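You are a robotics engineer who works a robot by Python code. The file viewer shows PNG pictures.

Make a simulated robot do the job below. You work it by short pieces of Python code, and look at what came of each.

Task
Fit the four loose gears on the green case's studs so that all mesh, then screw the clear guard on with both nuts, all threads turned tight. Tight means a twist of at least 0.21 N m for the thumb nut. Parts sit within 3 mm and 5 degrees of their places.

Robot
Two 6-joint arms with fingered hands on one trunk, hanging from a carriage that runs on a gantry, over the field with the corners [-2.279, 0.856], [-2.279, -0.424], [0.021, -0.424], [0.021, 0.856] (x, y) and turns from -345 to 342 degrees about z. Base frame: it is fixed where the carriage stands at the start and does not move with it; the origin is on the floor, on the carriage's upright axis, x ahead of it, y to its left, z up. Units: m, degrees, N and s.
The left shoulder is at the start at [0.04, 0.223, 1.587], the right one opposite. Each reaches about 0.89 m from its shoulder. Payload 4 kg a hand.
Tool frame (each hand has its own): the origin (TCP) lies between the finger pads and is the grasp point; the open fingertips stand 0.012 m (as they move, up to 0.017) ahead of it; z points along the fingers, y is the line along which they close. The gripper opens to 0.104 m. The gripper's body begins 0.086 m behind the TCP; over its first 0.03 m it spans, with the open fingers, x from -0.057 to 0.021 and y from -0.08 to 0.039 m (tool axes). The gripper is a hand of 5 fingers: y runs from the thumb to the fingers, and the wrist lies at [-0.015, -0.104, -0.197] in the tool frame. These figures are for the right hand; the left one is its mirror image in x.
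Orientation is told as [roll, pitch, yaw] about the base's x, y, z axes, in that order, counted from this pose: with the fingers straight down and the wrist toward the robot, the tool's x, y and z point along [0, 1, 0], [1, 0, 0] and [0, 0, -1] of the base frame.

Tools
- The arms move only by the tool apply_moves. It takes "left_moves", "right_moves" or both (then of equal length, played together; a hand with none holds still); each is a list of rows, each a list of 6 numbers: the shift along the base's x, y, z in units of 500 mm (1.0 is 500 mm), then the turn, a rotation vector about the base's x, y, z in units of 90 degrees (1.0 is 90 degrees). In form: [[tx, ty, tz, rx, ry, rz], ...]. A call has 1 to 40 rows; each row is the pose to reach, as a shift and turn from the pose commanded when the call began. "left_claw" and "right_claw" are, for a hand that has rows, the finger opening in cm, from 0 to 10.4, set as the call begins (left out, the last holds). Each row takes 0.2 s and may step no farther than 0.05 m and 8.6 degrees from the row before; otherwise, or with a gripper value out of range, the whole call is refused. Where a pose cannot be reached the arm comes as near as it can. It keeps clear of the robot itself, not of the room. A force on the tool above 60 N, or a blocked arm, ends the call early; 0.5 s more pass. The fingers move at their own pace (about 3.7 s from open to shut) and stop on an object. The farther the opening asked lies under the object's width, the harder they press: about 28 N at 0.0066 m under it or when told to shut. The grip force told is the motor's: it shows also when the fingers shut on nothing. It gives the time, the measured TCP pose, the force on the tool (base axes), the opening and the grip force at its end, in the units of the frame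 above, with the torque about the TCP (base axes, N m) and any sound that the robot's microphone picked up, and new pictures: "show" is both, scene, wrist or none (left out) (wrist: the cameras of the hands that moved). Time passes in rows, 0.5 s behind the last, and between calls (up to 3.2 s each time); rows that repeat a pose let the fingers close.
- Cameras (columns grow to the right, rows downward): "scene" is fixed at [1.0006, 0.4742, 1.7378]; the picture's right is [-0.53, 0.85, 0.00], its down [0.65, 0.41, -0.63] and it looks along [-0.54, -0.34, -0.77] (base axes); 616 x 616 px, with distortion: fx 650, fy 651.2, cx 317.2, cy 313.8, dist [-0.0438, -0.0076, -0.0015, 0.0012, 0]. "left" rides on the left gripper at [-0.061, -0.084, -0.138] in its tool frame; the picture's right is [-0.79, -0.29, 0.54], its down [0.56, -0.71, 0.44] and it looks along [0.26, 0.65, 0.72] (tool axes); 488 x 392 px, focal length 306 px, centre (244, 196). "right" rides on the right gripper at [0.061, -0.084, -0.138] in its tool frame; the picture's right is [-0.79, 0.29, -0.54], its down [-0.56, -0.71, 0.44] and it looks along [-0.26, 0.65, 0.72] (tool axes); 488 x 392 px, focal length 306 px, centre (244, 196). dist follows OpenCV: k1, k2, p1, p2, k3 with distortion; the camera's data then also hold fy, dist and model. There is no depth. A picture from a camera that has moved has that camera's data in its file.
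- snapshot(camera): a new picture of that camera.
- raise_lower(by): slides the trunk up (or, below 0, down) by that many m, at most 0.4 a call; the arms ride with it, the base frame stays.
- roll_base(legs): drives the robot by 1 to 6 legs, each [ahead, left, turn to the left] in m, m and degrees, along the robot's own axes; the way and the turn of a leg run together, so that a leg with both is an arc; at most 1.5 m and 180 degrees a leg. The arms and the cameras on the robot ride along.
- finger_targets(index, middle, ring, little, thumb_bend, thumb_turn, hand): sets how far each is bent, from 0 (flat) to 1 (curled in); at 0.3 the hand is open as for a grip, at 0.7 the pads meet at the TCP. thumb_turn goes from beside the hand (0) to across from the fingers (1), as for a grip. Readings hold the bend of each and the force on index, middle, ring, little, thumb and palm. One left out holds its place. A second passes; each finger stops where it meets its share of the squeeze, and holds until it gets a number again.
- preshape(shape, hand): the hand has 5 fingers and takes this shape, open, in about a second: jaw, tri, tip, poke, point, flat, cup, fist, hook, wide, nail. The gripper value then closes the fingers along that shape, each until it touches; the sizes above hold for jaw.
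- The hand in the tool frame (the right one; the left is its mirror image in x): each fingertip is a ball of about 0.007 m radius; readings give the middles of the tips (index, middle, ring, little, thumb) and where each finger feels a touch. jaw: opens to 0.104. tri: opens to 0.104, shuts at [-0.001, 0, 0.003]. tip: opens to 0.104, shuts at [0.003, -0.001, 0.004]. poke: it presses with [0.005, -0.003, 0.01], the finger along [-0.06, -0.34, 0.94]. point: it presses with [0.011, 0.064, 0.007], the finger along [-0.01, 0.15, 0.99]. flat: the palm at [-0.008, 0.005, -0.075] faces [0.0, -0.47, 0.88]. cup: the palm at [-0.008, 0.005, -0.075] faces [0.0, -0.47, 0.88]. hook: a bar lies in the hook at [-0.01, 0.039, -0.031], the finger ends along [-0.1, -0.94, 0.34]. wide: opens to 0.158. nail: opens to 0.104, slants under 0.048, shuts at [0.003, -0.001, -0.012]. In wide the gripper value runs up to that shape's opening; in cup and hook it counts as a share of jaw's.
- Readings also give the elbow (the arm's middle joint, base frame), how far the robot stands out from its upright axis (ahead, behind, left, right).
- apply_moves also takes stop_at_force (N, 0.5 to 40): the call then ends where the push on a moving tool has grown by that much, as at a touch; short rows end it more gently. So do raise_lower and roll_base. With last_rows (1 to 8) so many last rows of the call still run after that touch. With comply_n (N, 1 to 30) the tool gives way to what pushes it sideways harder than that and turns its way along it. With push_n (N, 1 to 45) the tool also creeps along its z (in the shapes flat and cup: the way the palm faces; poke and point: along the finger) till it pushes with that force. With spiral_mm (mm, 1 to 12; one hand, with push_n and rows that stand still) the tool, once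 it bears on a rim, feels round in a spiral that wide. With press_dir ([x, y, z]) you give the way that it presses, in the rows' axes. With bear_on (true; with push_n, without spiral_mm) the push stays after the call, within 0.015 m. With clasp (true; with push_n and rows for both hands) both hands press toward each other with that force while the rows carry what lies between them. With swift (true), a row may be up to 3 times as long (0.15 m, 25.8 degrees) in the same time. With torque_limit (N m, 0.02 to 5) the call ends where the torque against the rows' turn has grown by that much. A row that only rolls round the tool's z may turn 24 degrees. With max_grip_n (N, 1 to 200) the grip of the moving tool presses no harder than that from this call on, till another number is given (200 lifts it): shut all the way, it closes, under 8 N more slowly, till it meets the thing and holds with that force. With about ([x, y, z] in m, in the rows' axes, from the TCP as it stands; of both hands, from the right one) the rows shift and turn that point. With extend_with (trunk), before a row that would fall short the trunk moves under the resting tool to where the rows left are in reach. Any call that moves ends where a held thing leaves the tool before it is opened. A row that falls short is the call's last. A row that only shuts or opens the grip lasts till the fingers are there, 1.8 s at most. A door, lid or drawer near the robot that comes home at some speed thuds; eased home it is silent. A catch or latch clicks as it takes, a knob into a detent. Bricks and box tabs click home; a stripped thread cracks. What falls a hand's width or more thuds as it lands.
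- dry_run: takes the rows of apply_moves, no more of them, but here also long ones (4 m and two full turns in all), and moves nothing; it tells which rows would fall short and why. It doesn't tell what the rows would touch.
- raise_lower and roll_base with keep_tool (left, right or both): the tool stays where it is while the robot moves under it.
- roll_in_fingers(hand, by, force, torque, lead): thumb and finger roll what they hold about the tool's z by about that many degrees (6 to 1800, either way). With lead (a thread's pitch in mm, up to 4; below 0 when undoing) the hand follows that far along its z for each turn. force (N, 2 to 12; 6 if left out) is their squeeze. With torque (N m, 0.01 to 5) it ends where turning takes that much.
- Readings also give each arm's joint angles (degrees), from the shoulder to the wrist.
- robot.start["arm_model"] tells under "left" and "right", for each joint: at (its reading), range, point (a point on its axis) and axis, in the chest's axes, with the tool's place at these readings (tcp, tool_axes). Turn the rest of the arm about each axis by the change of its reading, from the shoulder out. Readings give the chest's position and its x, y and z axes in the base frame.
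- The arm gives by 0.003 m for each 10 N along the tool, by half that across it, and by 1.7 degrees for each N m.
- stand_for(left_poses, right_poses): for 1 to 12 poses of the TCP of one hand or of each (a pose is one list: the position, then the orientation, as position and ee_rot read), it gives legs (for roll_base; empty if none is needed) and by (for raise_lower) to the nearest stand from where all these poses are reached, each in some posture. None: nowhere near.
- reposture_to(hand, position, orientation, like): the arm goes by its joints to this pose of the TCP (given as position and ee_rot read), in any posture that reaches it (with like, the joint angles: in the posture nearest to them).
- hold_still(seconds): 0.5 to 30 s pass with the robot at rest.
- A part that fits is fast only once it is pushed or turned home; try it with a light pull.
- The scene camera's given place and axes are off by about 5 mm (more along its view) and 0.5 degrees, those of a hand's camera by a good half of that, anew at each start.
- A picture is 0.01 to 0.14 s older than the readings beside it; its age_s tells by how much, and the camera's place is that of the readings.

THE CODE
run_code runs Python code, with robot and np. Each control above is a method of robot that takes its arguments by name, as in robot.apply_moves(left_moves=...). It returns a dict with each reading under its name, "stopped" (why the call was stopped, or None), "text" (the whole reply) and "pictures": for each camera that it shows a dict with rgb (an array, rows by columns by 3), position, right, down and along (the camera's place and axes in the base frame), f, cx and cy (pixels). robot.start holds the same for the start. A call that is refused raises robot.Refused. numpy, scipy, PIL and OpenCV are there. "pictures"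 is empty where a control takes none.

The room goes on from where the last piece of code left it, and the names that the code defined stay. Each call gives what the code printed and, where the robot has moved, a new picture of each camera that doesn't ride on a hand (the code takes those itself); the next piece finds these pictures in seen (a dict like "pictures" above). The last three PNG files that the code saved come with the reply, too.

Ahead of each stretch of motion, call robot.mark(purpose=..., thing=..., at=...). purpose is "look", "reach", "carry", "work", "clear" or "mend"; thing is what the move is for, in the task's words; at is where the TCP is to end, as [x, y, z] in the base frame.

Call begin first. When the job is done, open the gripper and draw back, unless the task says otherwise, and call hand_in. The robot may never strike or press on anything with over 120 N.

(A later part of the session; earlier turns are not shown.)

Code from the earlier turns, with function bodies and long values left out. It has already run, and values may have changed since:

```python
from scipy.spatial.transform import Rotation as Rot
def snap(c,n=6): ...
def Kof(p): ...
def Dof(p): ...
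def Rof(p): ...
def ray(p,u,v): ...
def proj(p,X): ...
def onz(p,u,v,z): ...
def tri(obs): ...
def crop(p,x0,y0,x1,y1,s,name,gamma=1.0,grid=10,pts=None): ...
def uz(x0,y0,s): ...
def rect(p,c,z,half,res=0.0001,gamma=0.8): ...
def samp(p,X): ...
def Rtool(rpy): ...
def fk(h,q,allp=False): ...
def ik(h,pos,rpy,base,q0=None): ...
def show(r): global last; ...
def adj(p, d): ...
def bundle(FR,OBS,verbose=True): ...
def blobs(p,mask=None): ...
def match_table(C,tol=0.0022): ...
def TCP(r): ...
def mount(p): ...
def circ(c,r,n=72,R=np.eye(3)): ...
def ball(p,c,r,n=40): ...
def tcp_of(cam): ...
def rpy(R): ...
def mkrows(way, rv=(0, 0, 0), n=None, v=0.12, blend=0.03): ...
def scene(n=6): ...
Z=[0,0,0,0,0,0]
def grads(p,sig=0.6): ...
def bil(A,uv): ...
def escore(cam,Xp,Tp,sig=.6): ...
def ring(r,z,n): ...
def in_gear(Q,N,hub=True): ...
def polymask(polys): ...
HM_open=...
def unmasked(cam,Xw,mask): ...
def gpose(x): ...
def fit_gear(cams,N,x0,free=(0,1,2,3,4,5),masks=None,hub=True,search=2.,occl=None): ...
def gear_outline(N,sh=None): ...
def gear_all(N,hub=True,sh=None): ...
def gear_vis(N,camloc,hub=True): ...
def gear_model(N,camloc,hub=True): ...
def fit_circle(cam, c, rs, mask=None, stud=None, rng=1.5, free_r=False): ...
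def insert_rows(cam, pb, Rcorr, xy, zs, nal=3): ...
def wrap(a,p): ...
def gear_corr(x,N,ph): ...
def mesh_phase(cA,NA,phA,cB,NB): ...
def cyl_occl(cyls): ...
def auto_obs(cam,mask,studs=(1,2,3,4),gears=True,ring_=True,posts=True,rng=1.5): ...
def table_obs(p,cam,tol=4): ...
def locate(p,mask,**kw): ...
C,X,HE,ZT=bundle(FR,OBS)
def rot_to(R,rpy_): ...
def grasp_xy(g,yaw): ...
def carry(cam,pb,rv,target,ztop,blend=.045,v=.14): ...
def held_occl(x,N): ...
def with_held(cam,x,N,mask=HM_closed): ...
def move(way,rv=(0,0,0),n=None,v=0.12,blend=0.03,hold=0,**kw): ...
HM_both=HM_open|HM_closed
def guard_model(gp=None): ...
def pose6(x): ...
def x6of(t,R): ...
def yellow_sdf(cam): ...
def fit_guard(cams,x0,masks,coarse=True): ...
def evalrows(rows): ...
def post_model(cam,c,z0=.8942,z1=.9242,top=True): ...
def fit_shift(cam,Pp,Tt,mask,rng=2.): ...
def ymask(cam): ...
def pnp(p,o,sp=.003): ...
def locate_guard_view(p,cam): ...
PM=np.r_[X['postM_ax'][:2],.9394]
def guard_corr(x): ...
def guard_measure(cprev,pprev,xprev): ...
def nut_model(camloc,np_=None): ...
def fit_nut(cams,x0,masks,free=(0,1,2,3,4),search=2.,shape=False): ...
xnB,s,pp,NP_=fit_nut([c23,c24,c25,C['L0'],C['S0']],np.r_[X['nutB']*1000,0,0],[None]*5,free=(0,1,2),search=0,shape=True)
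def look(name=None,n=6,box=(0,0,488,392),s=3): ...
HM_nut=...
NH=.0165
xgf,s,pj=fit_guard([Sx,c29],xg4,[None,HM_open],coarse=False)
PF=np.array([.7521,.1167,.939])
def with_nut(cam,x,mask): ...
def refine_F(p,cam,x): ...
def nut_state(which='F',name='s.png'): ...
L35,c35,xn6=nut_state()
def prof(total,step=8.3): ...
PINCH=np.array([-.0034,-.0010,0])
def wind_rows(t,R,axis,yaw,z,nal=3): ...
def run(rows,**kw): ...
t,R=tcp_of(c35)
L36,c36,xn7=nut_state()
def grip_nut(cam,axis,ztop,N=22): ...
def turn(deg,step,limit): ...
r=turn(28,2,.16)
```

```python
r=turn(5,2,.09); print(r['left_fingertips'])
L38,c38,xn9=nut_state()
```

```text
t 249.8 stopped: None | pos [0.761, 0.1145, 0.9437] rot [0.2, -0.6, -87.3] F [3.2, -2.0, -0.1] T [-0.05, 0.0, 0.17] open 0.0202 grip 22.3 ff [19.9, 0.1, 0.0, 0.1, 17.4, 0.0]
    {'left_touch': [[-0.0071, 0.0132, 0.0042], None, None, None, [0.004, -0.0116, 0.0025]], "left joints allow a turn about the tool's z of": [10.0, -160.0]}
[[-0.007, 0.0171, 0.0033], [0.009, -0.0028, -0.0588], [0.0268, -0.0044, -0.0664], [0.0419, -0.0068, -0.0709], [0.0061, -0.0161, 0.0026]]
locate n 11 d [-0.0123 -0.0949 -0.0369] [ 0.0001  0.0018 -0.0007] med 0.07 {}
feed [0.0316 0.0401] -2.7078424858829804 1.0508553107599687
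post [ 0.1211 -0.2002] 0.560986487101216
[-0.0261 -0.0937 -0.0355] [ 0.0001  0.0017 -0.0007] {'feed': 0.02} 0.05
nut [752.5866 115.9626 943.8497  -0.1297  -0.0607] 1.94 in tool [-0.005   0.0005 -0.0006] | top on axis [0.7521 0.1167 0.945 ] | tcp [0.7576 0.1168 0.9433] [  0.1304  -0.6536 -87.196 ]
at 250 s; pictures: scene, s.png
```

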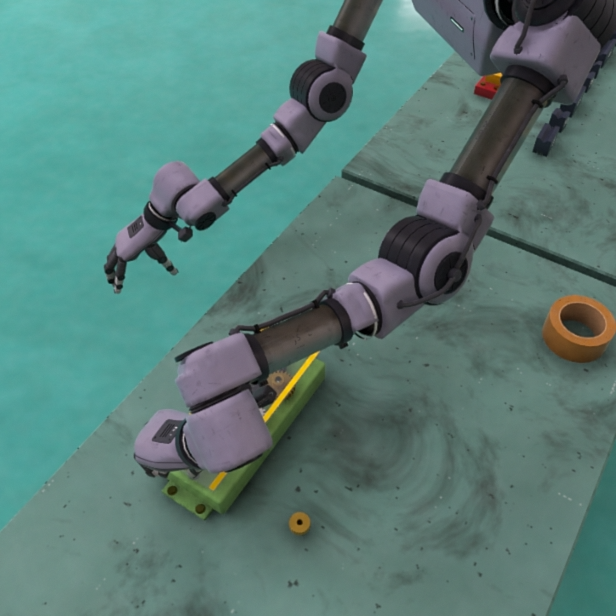

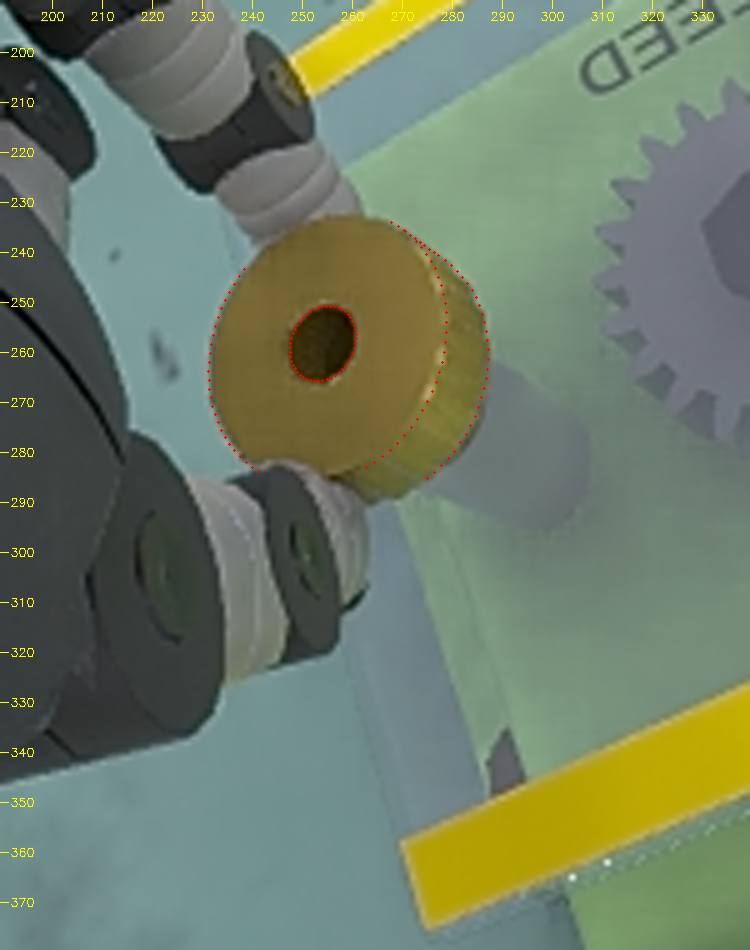

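```python
t,R=tcp_of(c38)
robot.mark(purpose='clear',thing='thumb nut',at=[float(t[0]),float(t[1]),float(t[2])])
r=show(robot.apply_moves(left_moves=[Z]*5,left_claw=4.2)); print(r['left_fingertips'])
assert r['left_opening']>.031
Sx=scene(); xnB,s,_=fit_nut([Sx],xnB,[None],free=(0,1),search=1); print(xnB,s)
YB=-20; tg=np.r_[grasp_xy(xnB[:2]/1000,YB),.888]; d=tg-t
robot.mark(purpose='reach',thing='second thumb nut',at=[float(tg[0]),float(tg[1]),.8655])
n=13; rows=np.array(mkrows([[0,0,.04],[d[0],d[1],.03],d],n=n,blend=.03))
s_=np.clip((np.arange(1,n+1)-2)/(n-2),0,1); s_=.3*s_+.7*(3*s_**2-2*s_**3); rows[:,3:]=s_[:,None]*rot_to(R,[0,0,YB])/90
r=run(rows.tolist())
L39=look('l.png'); print(r['left_fingertips'])
c39,o=locate(L39,HM_open,studs=(),posts=False,gears=False,ring_=False); t,R=tcp_of(c39); print(t,rpy(R))
xn,s,pp=fit_nut([c39],xnB,[HM_open],free=(0,1)); print(xn,s)
Sx=scene(); print('nut F',fit_nut([Sx],np.r_[PF[:2]*1000,945,0,0],[None],free=(2,),search=0)[:2]); crop(Sx,140,310,340,520,5,'s.png',.8)
```

```text
t 252.3 stopped: None | pos [0.7606, 0.1157, 0.9427] rot [0.2, -0.6, -87.3] F [1.0, -0.1, -0.3] T [0.03, -0.01, 0.0] open 0.0433 grip 0.1 ff [0.0, 0.1, 0.0, 0.0, 0.1, 0.0]
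    {'left_mean force': [0.62, -0.51, -0.27], 'right_mean force': [0.02, -0.04, 0.09], "left joints allow a turn about the tool's z of": [10.0, -160.0]}
[[-0.0079, 0.0266, 0.0039], [0.0103, -0.0039, -0.0474], [0.0255, -0.007, -0.0555], [0.0425, -0.0096, -0.0622], [0.0004, -0.0288, 0.0021]]
[722.4667 274.6679 866.188    0.       0.       0.    ] 1.5769524671208504
t 255.4 stopped: None | pos [0.7255, 0.2777, 0.8882] rot [-0.3, 0.1, -20.6] F [0.1, 0.4, -0.2] T [0.02, -0.01, -0.03] open 0.0433 grip 0.2 ff [0.0, 0.0, 0.0, 0.1, 0.0, 0.1]
    {"left joints allow a turn about the tool's z of": [90.0, -130.0]}
[[-0.0079, 0.0266, 0.0039], [0.0103, -0.0039, -0.0474], [0.0255, -0.007, -0.0555], [0.0425, -0.0096, -0.0622], [0.0004, -0.0288, 0.0021]]
locate n 6 d [-0.0013  0.0362 -0.0535] [0.     0.0001 0.0003] med 0.075 {}
[0.7218 0.2777 0.8882] [ -0.3399   0.1209 -20.5473]
[722.4591 274.6449 866.188    0.       0.       0.    ] 1.7072774591492816
nut F (array([752.1   , 116.7   , 945.4219,   0.    ,   0.    ,   0.    ]), np.float64(1.6474444855898203))
at 255 s; pictures: scene, l.png, s.png
```

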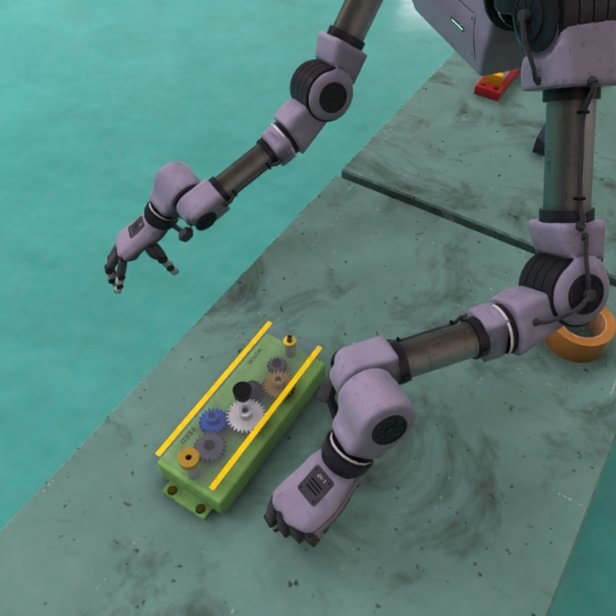

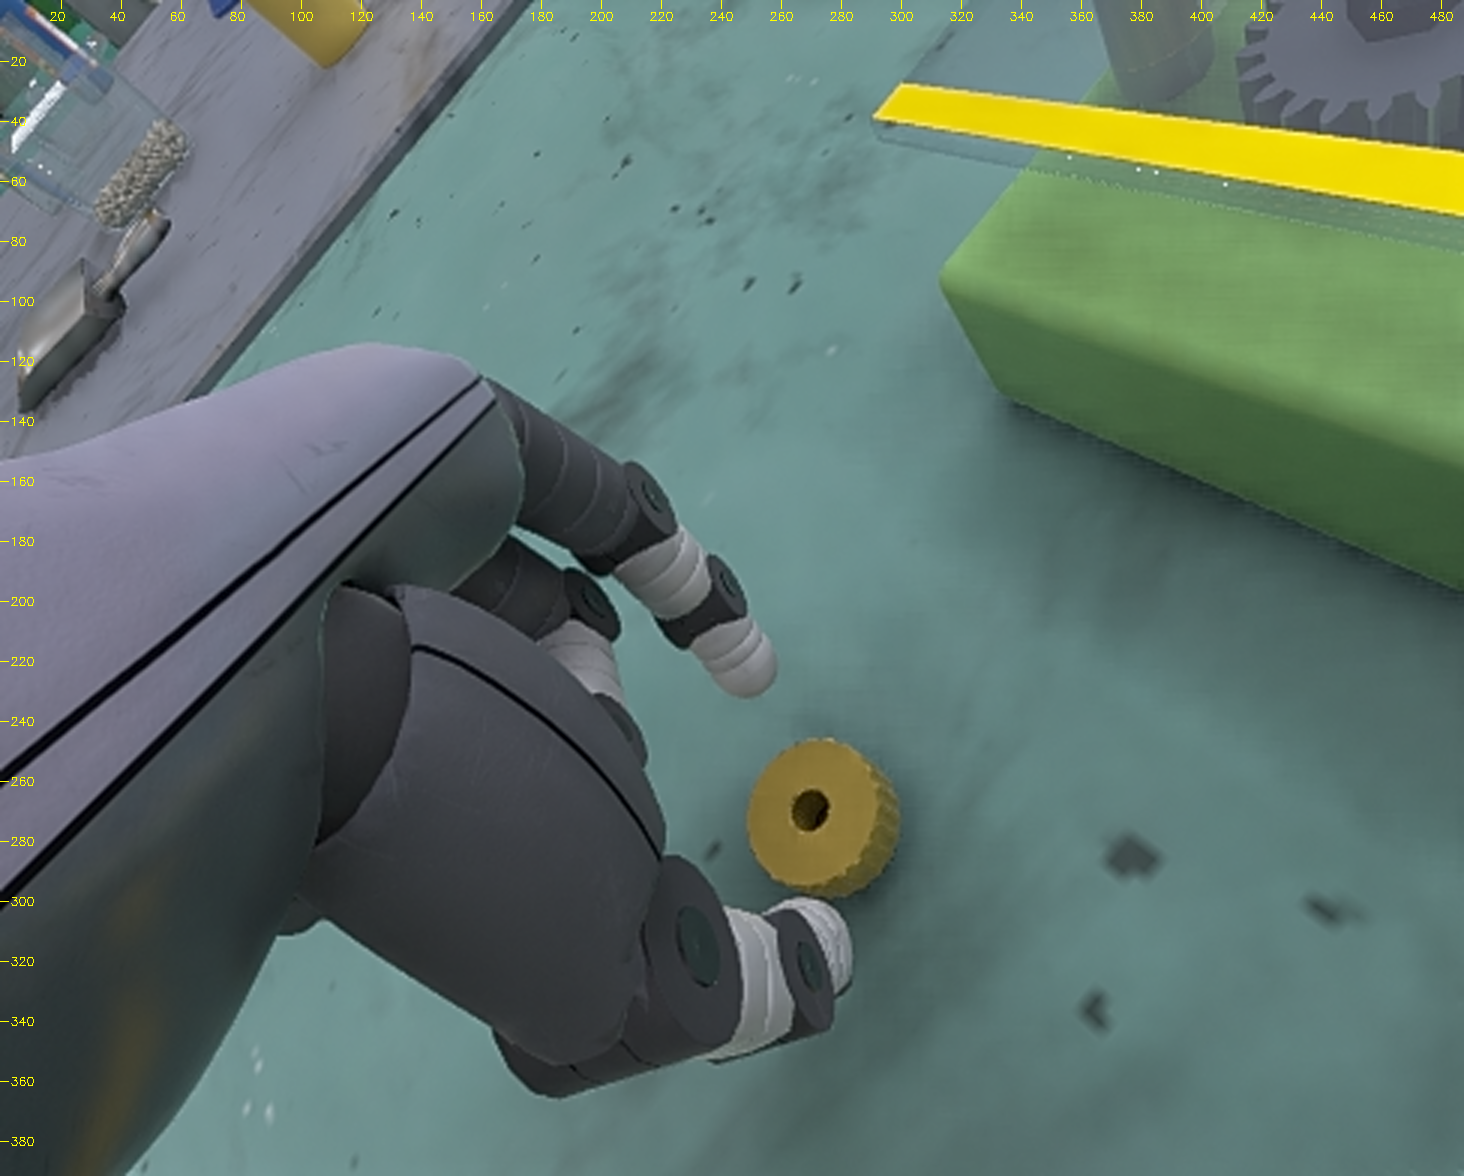

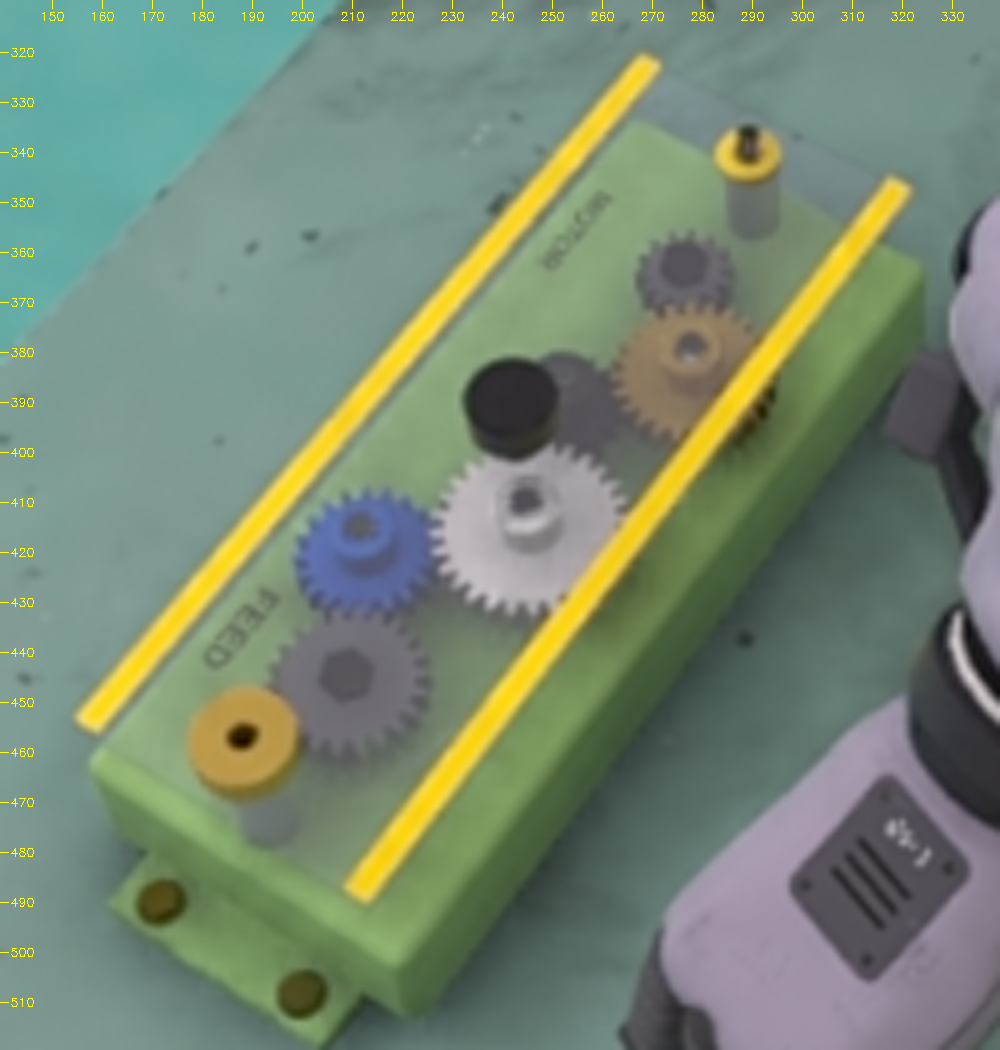

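```python
xgf,s,pj=fit_guard([Sx,c38,c39],xgf,[None,with_nut(c38,xn9,HM_both),HM_open],coarse=False); print('guard at rest',xgf,s)
t_,R_=pose6(xgf); X['ringM']=t_+R_@[-.1241,0,0]
d=np.r_[grasp_xy(xn[:2]/1000,rpy(R)[2]),.8659]-t; print(d)
r=move([[d[0],d[1],d[2]*.4],d],rv=rot_to(R,[0,0,rpy(R)[2]]),n=7,stop_at_force=4)
assert r['stopped'] is None
r=show(robot.apply_moves(left_moves=[Z]*3,left_claw=0,max_grip_n=9)); print(r['left_fingertips'])
L40=look()
c40,o=locate(L40,HM_open,studs=(),posts=False,gears=False,ring_=False); t,R=tcp_of(c40); print(t,rpy(R))
xn1,s,pp=fit_nut([c40],xn,[HM_nut],free=(0,1,3,4),search=2); print(xn1,s)
tn,Rn=pose6(xn1); Nt=R.T@(tn-t); print('nut top in tool',Nt)
assert .021<r['left_opening']<.029 and np.linalg.norm(Nt-PINCH)<.004
rv=np.array([0,0,-10.]); Rm=Rot.from_rotvec(np.radians(rv)).as_matrix()
d=np.r_[PM[:2],.9445+NH]-tn+(Rm-np.eye(3))@(t-tn)
robot.mark(purpose='carry',thing='second thumb nut',at=[float(t[0]+d[0]),float(t[1]+d[1]),.95])
r=move([[-.005,-.005,.05],[d[0]*.25,d[1]*.3,d[2]+.012],[d[0],d[1],d[2]+.012],d],rv=rv,n=15,blend=.035)
L41=look('l.png')
c41,o=locate(L41,HM_both,studs=(),posts=False,gears=False,ring_=False); t,R=tcp_of(c41); print(t,rpy(R))
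xn2,s,pp=fit_nut([c41],np.r_[(t+R@Nt)*1000,0,0],[HM_nut],search=1.5); print(xn2,s,R.T@(xn2[:3]/1000-t))
Pp,Tt=guard_model()
crop(L41,190,130,400,392,5,'s.png',.7,pts=np.vstack([pp[0],proj(c41,post_model(c41,PM,.8935,.9234)[0]),proj(c41,(Pp@R_.T+t_)[Pp[:,0]<0])]))
```

```text
guard at rest [627.994  116.3277 928.339   -0.1113  -0.1787   0.4103] 1.9180964847853925
[ 0.0026 -0.0001 -0.0223]
t 257.1 stopped: None | pos [0.7276, 0.2756, 0.8659] rot [0.0, -0.1, -20.7] F [0.0, -0.4, 0.0] T [-0.01, 0.01, -0.01] open 0.0433 grip 0.1 ff [0.0, 0.0, 0.0, 0.1, 0.0, 0.0]
    {"left joints allow a turn about the tool's z of": [80.0, -120.0]}
t 259.2 stopped: None | pos [0.7275, 0.2758, 0.8659] rot [0.0, -0.1, -20.7] F [-0.6, 0.1, -0.2] T [0.04, -0.01, -0.01] open 0.0259 grip 9.2 ff [8.1, 0.0, 0.0, 0.0, 7.9, 0.0]
    {'left_mean force': [-0.01, -0.12, 0.11], 'left_touch': [[-0.0049, 0.0132, 0.0034], None, None, None, [-0.0004, -0.017, 0.003]], 'right_mean force': [-0.02, 0.02, -0.01], "left joints allow a turn about the tool's z of": [80.0, -120.0]}
[[-0.0064, 0.0171, 0.0042], [0.0105, -0.0027, -0.0562], [0.0268, -0.0065, -0.0628], [0.0417, -0.0077, -0.0677], [0.0022, -0.0218, 0.0024]]
locate n 7 d [ 0.0613  0.0009 -0.0432] [-0.0008 -0.0006  0.0009] med 0.13 {}
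[0.7251 0.2769 0.8646] [  0.1813  -0.1371 -20.607 ]
[722.576  274.8866 866.188    0.1323   0.2767   0.    ] 1.6716145346330538
nut top in tool [-0.0028 -0.0017 -0.0016]
t 262.7 stopped: None | pos [0.5104, 0.1177, 0.9608] rot [0.5, 0.2, -30.4] F [0.0, -0.7, -0.8] T [0.0, -0.02, 0.03] open 0.0259 grip 8.8 ff [8.1, 0.0, 0.1, 0.0, 8.1, 0.0]
    {'left_touch': [[-0.0061, 0.0126, 0.0042], None, None, None, [-0.0024, -0.0172, 0.0025]], "left joints allow a turn about the tool's z of": [100.0, 0.0]}
locate n 24 d [-0.0397 -0.048   0.0793] [ 0.0004 -0.0008  0.0004] med 0.065 {}
[0.5054 0.1174 0.9606] [  0.5294   0.2013 -30.3703]
[502.4313 115.516  961.8314   0.5419   0.2182   0.    ] 1.7827691976427198 [-0.0031 -0.0016 -0.0013]
at 263 s; pictures: scene, l.png, s.png
```

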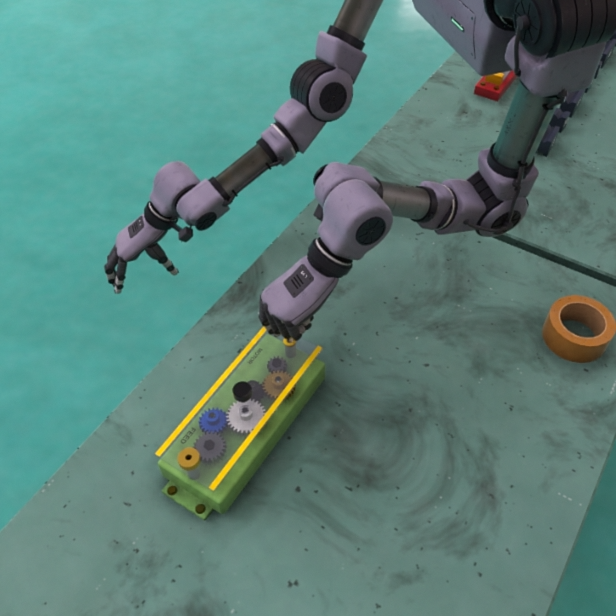

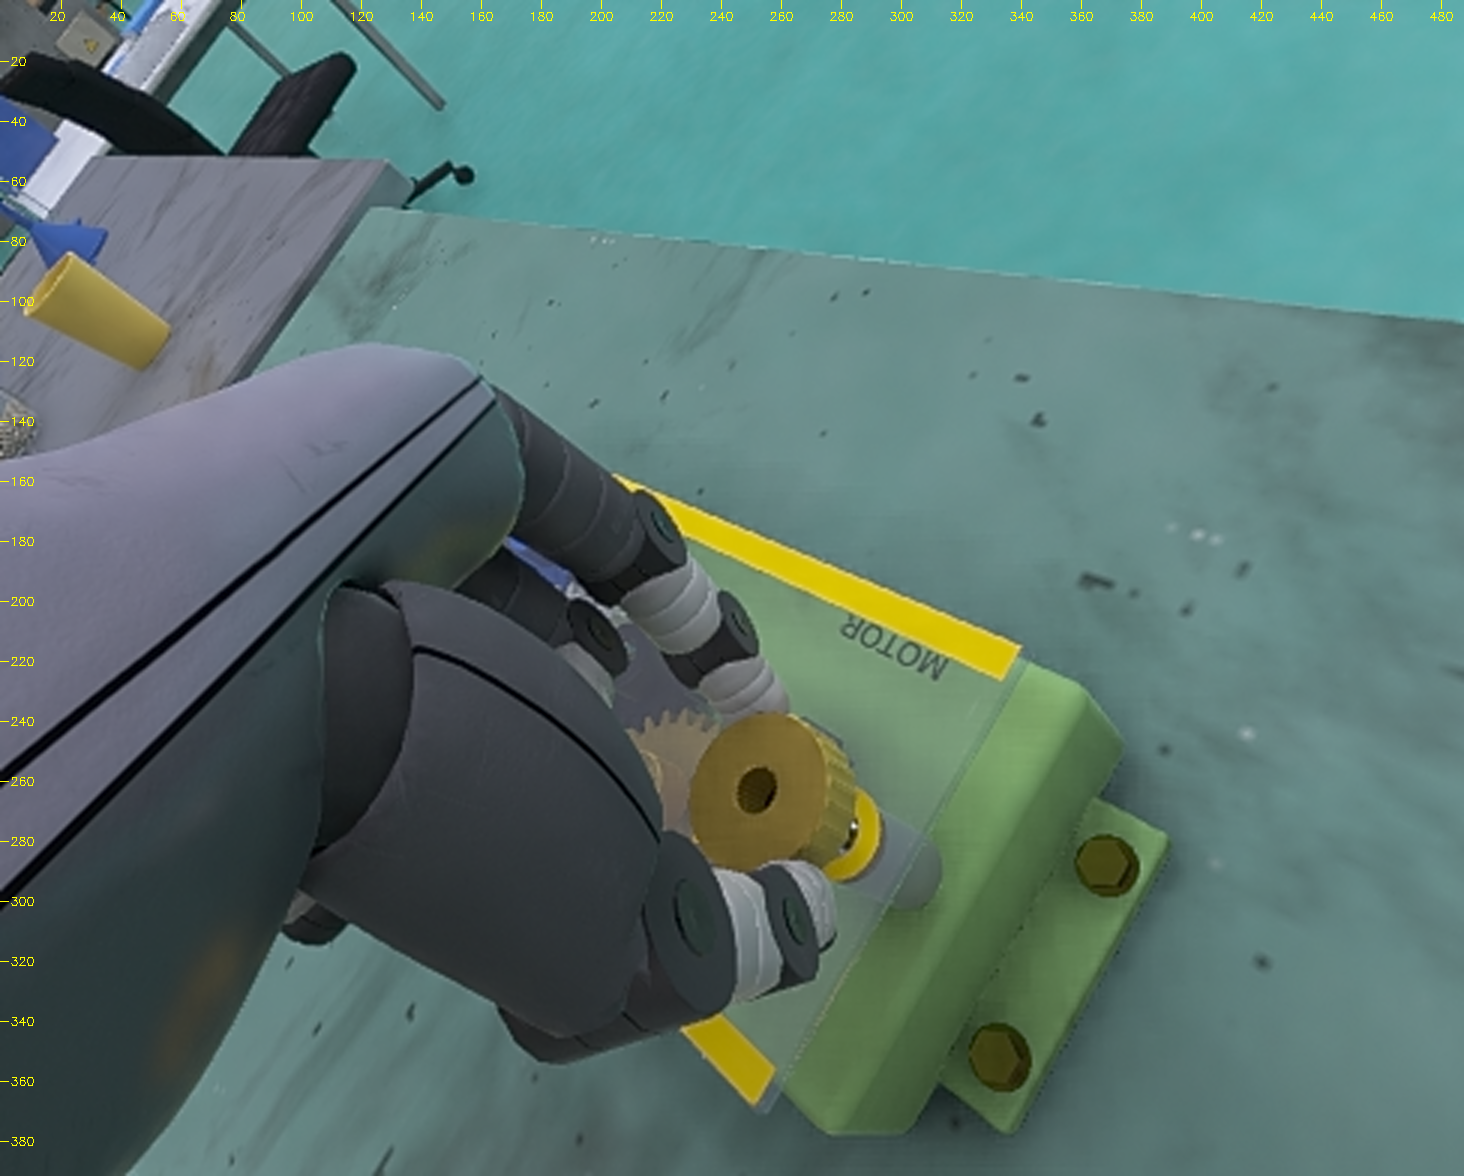

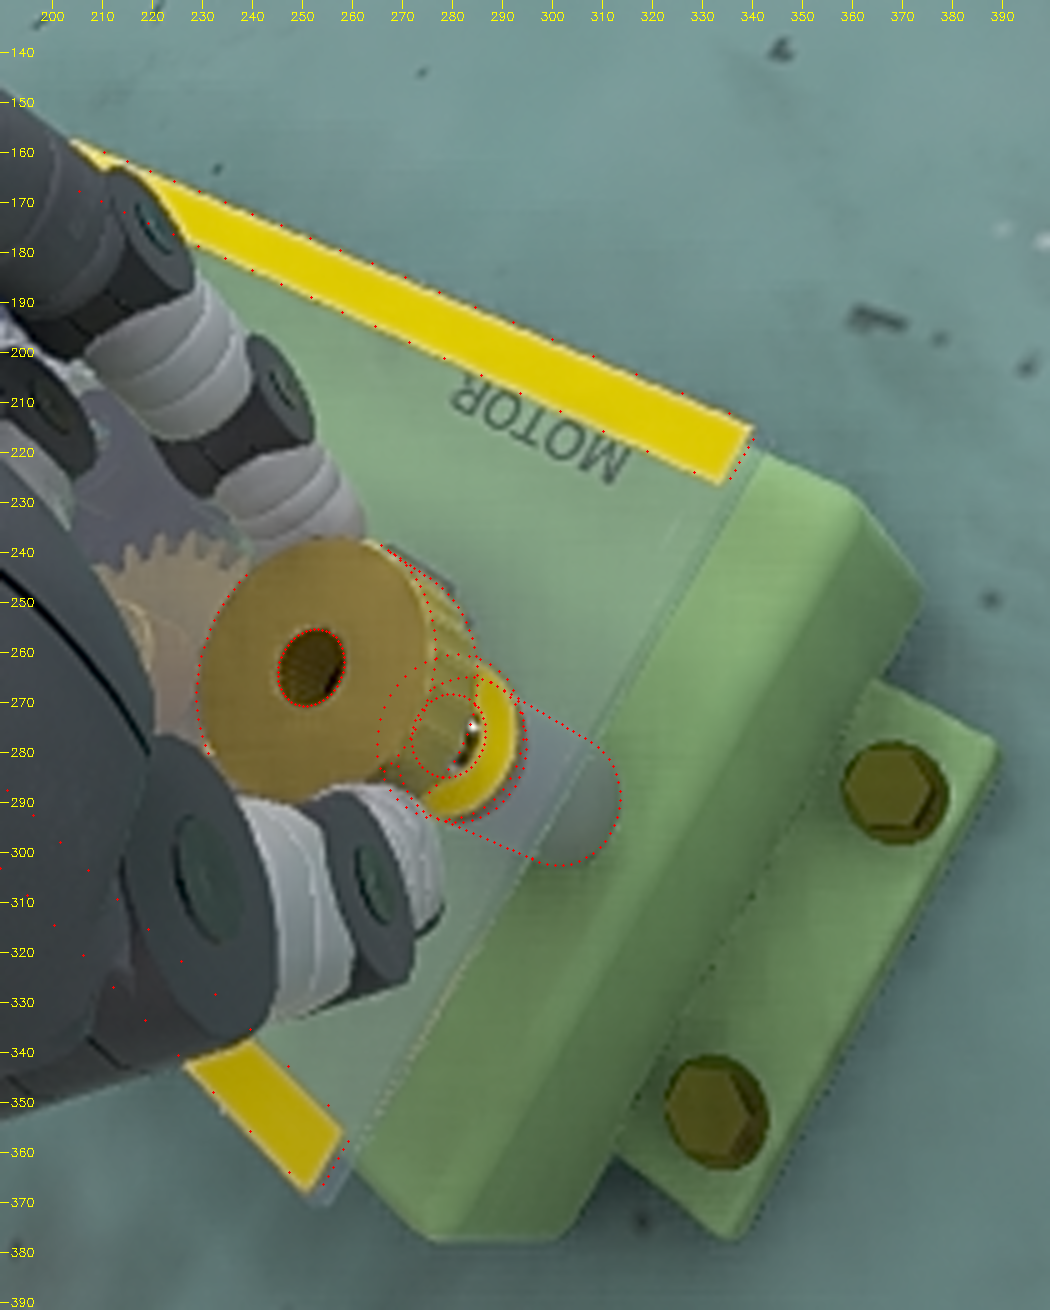

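```python
def refine_M(p,cam,x): return cam
tn,Rn=pose6(xn2); pb=tn-Rn@[0,0,NH]; rv=np.r_[-xn2[3:5],0]; print(pb,rv)
zs=[.9443,.9428,.9414,.9402,.9392,.9382,.937,.9358,.9348,.934,.9334,.9329,.9325]
r=run(insert_rows(c41,pb,rv,PM[:2],zs,nal=2),stop_at_force=3)
L42,c42,xn3=nut_state('M')
print(robot.dry_run(left_moves=[[0,0,0,0,0,-a_/90] for a_ in range(10,141,10)])['text'])
print(robot.dry_run(left_moves=[[0,0,0,0,0,a_/90] for a_ in range(3,22,3)])['text'])
```

```text
[0.5024 0.1157 0.9453] [-0.5419 -0.2182  0.    ]
t 265.4 stopped: stopped in row 11 (left hand): the force on the tool changed by as much as was asked; the commanded pose now lies on the row's line, as far along as the tool got | pos [0.5113, 0.1181, 0.9483] rot [0.1, -0.1, -30.3] F [-2.0, -0.8, 0.0] T [0.02, 0.0, -0.01] open 0.0262 grip 9.0 ff [8.2, 0.0, 0.0, 0.0, 8.1, 0.1]
    {'left_touch': [[-0.0064, 0.0135, 0.0045], None, None, None, [-0.0025, -0.0162, 0.0031]], "left joints allow a turn about the tool's z of": [110.0, -10.0], 'stopped in row 11 (left hand)': "the force on the tool changed by as much as was asked; the commanded pose now lies on the row's line, as far along as the tool got"}
locate n 25 d [-0.0402  0.011   0.0211] [-0.0008  0.0002  0.0001] med 0.06 {}
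nut [503.416  116.1511 950.6739  -0.7299   0.9374] 1.64 in tool [-0.0037 -0.0018 -0.0015] | top on axis [0.5041 0.1162 0.9497] | tcp [0.5069 0.1184 0.9492] [  0.2543  -0.2188 -30.3903]
left hand would fall short: row 12, 13, 14 (row 12: joint 5 at its end (1 is at the shoulder); short by 0.002 m and 10.0 degrees; the last pose is in reach with the trunk moved by 0.1 m; with extend_with the robot looks for a place from which the rows are in reach)
left fingertips at the last pose, as now bent (base frame): [[0.494, 0.123, 0.946], [0.516, 0.109, 1.009], [0.521, 0.093, 1.016], [0.527, 0.077, 1.02], [0.534, 0.122, 0.947]]
left hand would fall short: row 5, 6, 7 (row 5: the arm would meet the robot's body; short by 0.001 m and 3.0 degrees; the last pose is in reach with the trunk moved by 0.1 m; with extend_with the robot looks for a place from which the rows are in reach)
left fingertips at the last pose, as now bent (base frame): [[0.528, 0.109, 0.946], [0.511, 0.129, 1.009], [0.512, 0.146, 1.016], [0.512, 0.162, 1.02], [0.49, 0.122, 0.947]]
at 265 s; pictures: scene, s.png
```

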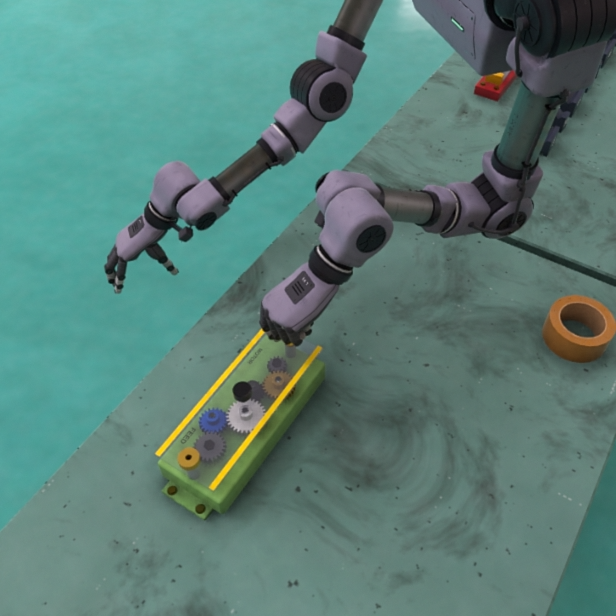

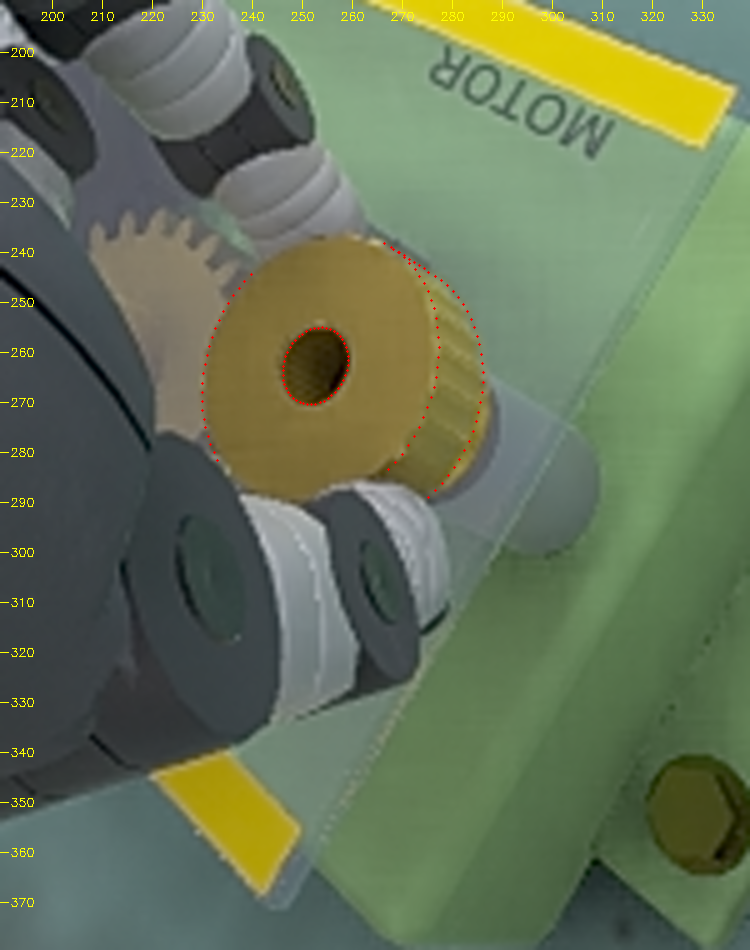

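```python
import io,contextlib
def quiet(f,*a_,**k):
    with contextlib.redirect_stdout(io.StringIO()): return f(*a_,**k)
def stateM():
    p=look(n=2); c,o=quiet(locate,p,HM_both,studs=(),posts=False,gears=False,ring_=False); t,R=tcp_of(c)
    x,s,pp=fit_nut([c],np.r_[PM[:2]*1000,ztop*1000,0,0],[HM_nut],free=(0,1),search=1.5); tn=x[:3]/1000
    o_,d_=ray(c,*proj(c,tn)[0]); k=((PM-o_)[:2]@d_[:2])/(d_[:2]@d_[:2]); za=o_+k*d_
    print('   n',len(o),'nut top',za,'in tool',R.T@(za-t),'rpy',rpy(R).round(1),'F',last['left_ft_force'],'Tz',last['left_ft_torque'][2],'open',last['left_opening'],'grip',last['left_grip_force'],last['stopped'],'t',last['time'],[v for k,v in last.items() if 'sound' in k or 'heard' in k])
    return p,c,t,R,za
def stroke(t,R,deg,N=10,step=8.3,limit=.14,hold=4):
    d0=np.r_[PM[:2],ztop-.0006]-R@PINCH-t if hold else np.zeros(3); assert np.linalg.norm(d0)<.004,d0
    d0=d0*.7; off=R@PINCH; rows=[list(d0/.5)+[0,0,0]]*hold
    for s in prof(deg,step):
        Rm=Rot.from_euler('z',-deg*s,degrees=True).as_matrix(); d=d0+off-Rm@off+[0,0,-.00125*deg*s/360]; rows.append(list(d/.5)+[0,0,-deg*s/90])
    kw=dict(left_claw=0,max_grip_n=N) if hold else {}
    return quiet(run,rows,torque_limit=limit,**kw)
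def back(t,R,yaw=-26):
    return quiet(run,[Z]*3+wind_rows(t,R,PM,yaw,ztop-.0006,nal=8),left_claw=3.5)
robot.mark(purpose='work',thing='second thumb nut',at=[.511,.118,.944])
ztop=.9497; t,R=tcp_of(c42); total=0
r=stroke(t,R,105,hold=0); total+=105; ztop-=.00125*105/360
p,c,t,R,za=stateM()
for i in range(2):
    if r['stopped']: break
    r=back(t,R); p,c,t,R,za=stateM()
    deg=rpy(R)[2]+135.5; r=stroke(t,R,deg); total+=deg; ztop-=.00125*deg/360; p,c,t,R,za=stateM(); print(total,ztop)
crop(p,190,190,340,380,5,'s.png',.7)
```

```text
n 8 nut top [0.5039 0.1162 0.9496] in tool [-0.0031  0.0004  0.    ] rpy [   0.1   -0.6 -134.9] F [-0.9, -0.2, -2.2] Tz 0.01 open 0.0245 grip 9.2 None t 268.5 []
   n 24 nut top [0.5041 0.1161 0.9493] in tool [-0.0026 -0.0015 -0.0004] rpy [ -0.3   0.5 -26.7] F [0.4, -0.2, 0.7] Tz 0.0 open 0.0336 grip 0.1 None t 273.3 []
   n 8 nut top [0.5039 0.1162 0.9498] in tool [-0.0038 -0.0006 -0.0008] rpy [  -0.2    0.1 -134.6] F [-3.1, 0.0, -0.2] Tz 0.09 open 0.0253 grip 9.9 None t 278.1 []
213.77530979318237 0.9489577246187737
   n 26 nut top [0.5041 0.1161 0.9489] in tool [-0.0028 -0.0011 -0.0018] rpy [ -0.    0.  -26.7] F [0.8, -0.4, 0.7] Tz 0.01 open 0.0355 grip 0.1 None t 283.0 []
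   n 8 nut top [0.504  0.1162 0.949 ] in tool [-0.0036  0.0001 -0.001 ] rpy [   0.2   -0.2 -135.4] F [-1.7, -0.7, 0.4] Tz 0.05 open 0.0247 grip 10.4 None t 287.1 []
322.5689508502765 0.9485799689206588
at 287 s; pictures: scene, s.png
```

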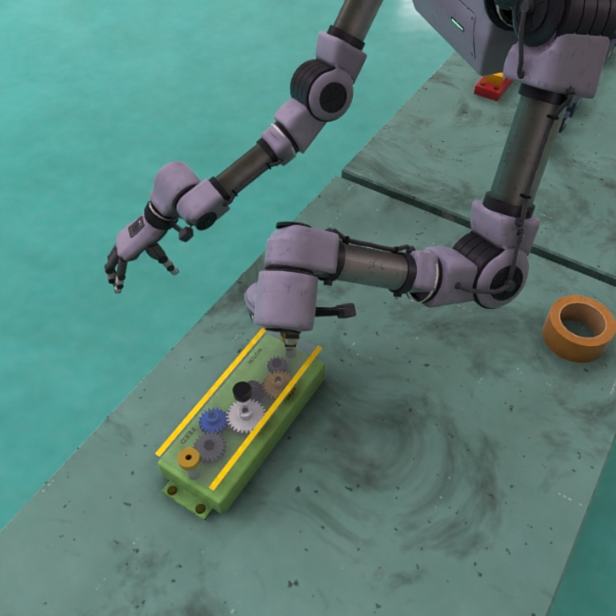

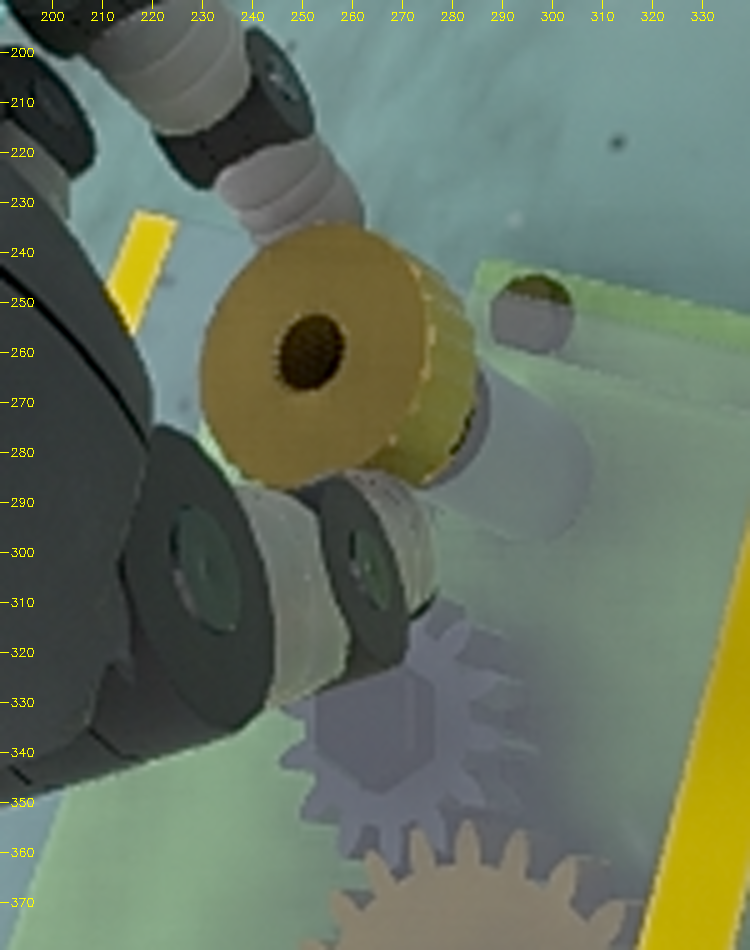

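```python
for i in range(8):
    r=back(t,R); p,c,t,R,za=stateM(); ztop=.6*ztop+.4*za[2]
    if r['stopped'] or abs(za[2]-ztop)>.001: break
    deg=rpy(R)[2]+135.5; r=stroke(t,R,deg,limit=.15); total+=deg; ztop-=.00125*deg/360; p,c,t,R,za=stateM(); print(round(total),ztop)
    if r['stopped']: break
crop(p,190,190,340,380,5,'s.png',.7)
```

```text
n 24 nut top [0.5041 0.1161 0.9485] in tool [-0.0027 -0.0004 -0.    ] rpy [ -0.4   0.4 -26. ] F [-0.2, -0.3, 0.0] Tz 0.01 open 0.0347 grip 0.2 None t 292.0 []
   n 8 nut top [0.5042 0.1162 0.9487] in tool [-0.0034 -0.0004 -0.001 ] rpy [  -0.3    0.2 -135.3] F [0.3, -1.2, 0.1] Tz 0.03 open 0.0216 grip 10.2 None t 296.8 []
432 0.9481786042184771
   n 27 nut top [0.5041 0.1162 0.9482] in tool [-0.0014 -0.0008 -0.0007] rpy [  0.3   0.1 -26. ] F [0.4, -0.1, -0.8] Tz 0.0 open 0.0374 grip 0.0 None t 301.8 []
   n 8 nut top [0.5038 0.1162 0.948 ] in tool [-0.0043  0.0006 -0.0015] rpy [   0.3    0.  -135.8] F [-0.9, -0.3, 0.6] Tz 0.02 open 0.0268 grip 9.6 None t 305.9 []
542 0.9477968203695418
   n 25 nut top [0.5041 0.1162 0.9478] in tool [-0.0028  0.0007 -0.001 ] rpy [ -0.5   0.  -26.2] F [0.4, 0.1, 0.0] Tz 0.0 open 0.0358 grip 0.0 None t 310.7 []
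   n 8 nut top [0.5038 0.1162 0.9475] in tool [-0.0033 -0.0002 -0.0004] rpy [   0.     0.  -135.4] F [-0.3, -0.8, -0.6] Tz 0.04 open 0.0234 grip 9.9 None t 315.0 []
651 0.9474368819058137
   n 23 nut top [0.5041 0.1162 0.9474] in tool [-0.0022 -0.0017  0.0001] rpy [ -0.4  -0.  -26. ] F [-0.3, 0.2, 0.1] Tz -0.03 open 0.0341 grip 0.1 None t 319.9 []
   n 8 nut top [0.5041 0.1162 0.9474] in tool [-0.003  -0.     -0.0011] rpy [  -0.    -0.1 -135.2] F [-1.8, 0.1, 0.6] Tz 0.03 open 0.0244 grip 10.1 None t 324.0 []
760 0.9470364769122718
   n 24 nut top [0.5041 0.1161 0.947 ] in tool [-0.0026 -0.0012 -0.0005] rpy [ -0.3   0.2 -26.1] F [0.0, 0.1, -0.3] Tz -0.01 open 0.0349 grip 0.1 None t 328.9 []
   n 8 nut top [0.5038 0.1162 0.9465] in tool [-0.0031 -0.0002 -0.0007] rpy [  -0.1    0.  -135.3] F [-2.2, -1.2, 0.0] Tz 0.06 open 0.0236 grip 10.1 None t 333.7 []
870 0.9466595536370921
   n 22 nut top [0.5041 0.1161 0.9467] in tool [-0.0026 -0.0016 -0.0006] rpy [  0.1   0.3 -26.2] F [-0.1, -0.4, -0.8] Tz 0.01 open 0.0345 grip 0.0 None t 338.9 []
   n 8 nut top [0.5039 0.1162 0.9461] in tool [-0.0026 -0.0003 -0.0002] rpy [   0.2    0.1 -135.6] F [-2.2, -0.8, 0.3] Tz 0.02 open 0.0262 grip 10.0 None t 343.7 []
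979 0.9462839436933433
   n 24 nut top [0.5041 0.1161 0.9462] in tool [-0.0022 -0.0015 -0.0007] rpy [ -0.4   0.3 -25.8] F [0.4, 0.0, -1.3] Tz 0.02 open 0.0359 grip 0.2 None t 348.6 []
   n 8 nut top [0.5038 0.1162 0.9459] in tool [-0.0028 -0.0004 -0.0012] rpy [   0.1    0.  -135.5] F [-0.6, -0.6, 0.5] Tz 0.05 open 0.024 grip 4.7 None t 353.5 []
1089 0.945864889834582
   n 23 nut top [0.5041 0.1162 0.9459] in tool [-0.0024 -0.0022 -0.0005] rpy [ -0.5   0.2 -26. ] F [0.0, 0.5, -0.4] Tz 0.01 open 0.0362 grip 0.1 None t 358.4 []
   n 8 nut top [0.5039 0.1162 0.9456] in tool [-0.0028 -0.0004 -0.0006] rpy [  -0.2    0.1 -135.7] F [0.5, 1.3, 0.1] Tz 0.01 open 0.0246 grip 4.5 None t 362.6 []
1198 0.9454830816290123
at 363 s; pictures: scene, s.png
```

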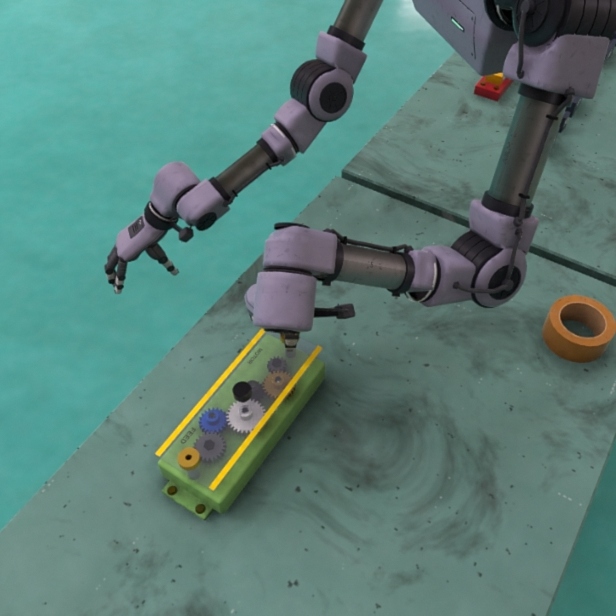

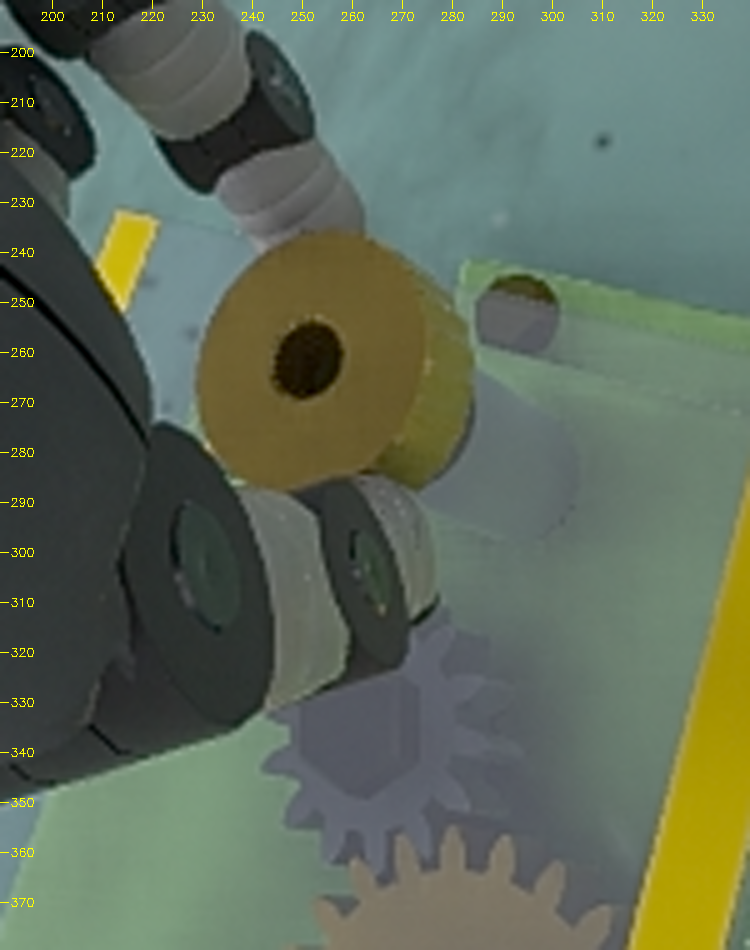

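```python
for i in range(3):
    r=back(t,R); p,c,t,R,za=stateM(); ztop=.6*ztop+.4*za[2]
    if r['stopped'] or abs(za[2]-ztop)>.001: break
    deg=rpy(R)[2]+135.5; r=stroke(t,R,deg,N=24,step=7,limit=.15,hold=6); ztop-=.00125*deg/360; y0=rpy(R)[2]; p,c,t,R,za=stateM(); total+=y0-rpy(R)[2]; print(round(total),ztop)
    if r['stopped'] or r['left_ft_torque'][2]>.1: break
show(r); print(r['left_fingertips'])
crop(p,190,190,340,380,5,'s.png',.7)
```

```text
n 23 nut top [0.5041 0.1161 0.9454] in tool [-0.0024 -0.0016  0.0008] rpy [ -0.1   0.2 -26.2] F [-0.1, 0.1, -0.4] Tz -0.03 open 0.036 grip 0.1 None t 367.5 []
   n 8 nut top [0.5039 0.1162 0.9454] in tool [-0.0038 -0.0004 -0.0017] rpy [  -0.2    0.1 -135.2] F [0.4, 0.4, -0.6] Tz 0.05 open 0.0224 grip 24.0 None t 372.5 []
1307 0.945065571980623
   n 24 nut top [0.5041 0.1161 0.9452] in tool [-0.0033 -0.0007 -0.0005] rpy [  0.    0.1 -26. ] F [-0.6, -0.2, -0.2] Tz 0.02 open 0.0361 grip 0.0 None t 377.4 []
   n 8 nut top [0.5039 0.1162 0.9448] in tool [-0.0032 -0.0005 -0.0008] rpy [  -0.1   -0.2 -135.5] F [-0.5, 0.7, 0.9] Tz 0.01 open 0.0251 grip 10.6 None t 383.1 []
1417 0.9447261389387596
   n 23 nut top [0.5041 0.1162 0.9448] in tool [-0.0016 -0.0014 -0.0002] rpy [ -0.2   0.1 -26.2] F [-0.8, 0.1, 0.1] Tz -0.02 open 0.0362 grip 0.1 None t 387.9 []
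   n 8 nut top [0.5038 0.1162 0.9443] in tool [-0.0036 -0.0002 -0.0001] rpy [   0.2   -0.4 -132.8] F [-0.8, -3.1, -0.4] Tz 0.18 open 0.0203 grip 24.2 stopped in row 23 (left hand): the torque grew by the amount asked; the commanded pose is now the measured one t 393.1 []
1523 0.9443816256111126
t 393.1 stopped: stopped in row 23 (left hand): the torque grew by the amount asked; the commanded pose is now the measured one | pos [0.5098, 0.1118, 0.9442] rot [0.2, -0.4, -132.8] F [-0.8, -3.1, -0.4] T [-0.02, -0.01, 0.18] open 0.0203 grip 24.2 ff [24.8, 0.1, 0.0, 0.1, 22.3, 0.0]
    {'left_touch': [[-0.0071, 0.0133, 0.0036], None, None, None, [-0.0013, -0.0155, 0.0022]], "left joints allow a turn about the tool's z of": [0.0, -110.0], 'stopped in row 23 (left hand)': 'the torque grew by the amount asked; the commanded pose is now the measured one'}
[[-0.0074, 0.0167, 0.0047], [0.0102, -0.0025, -0.0586], [0.0275, -0.0053, -0.0665], [0.0431, -0.0064, -0.0706], [-0.0009, -0.0198, 0.0023]]
at 393 s; pictures: scene, s.png
```

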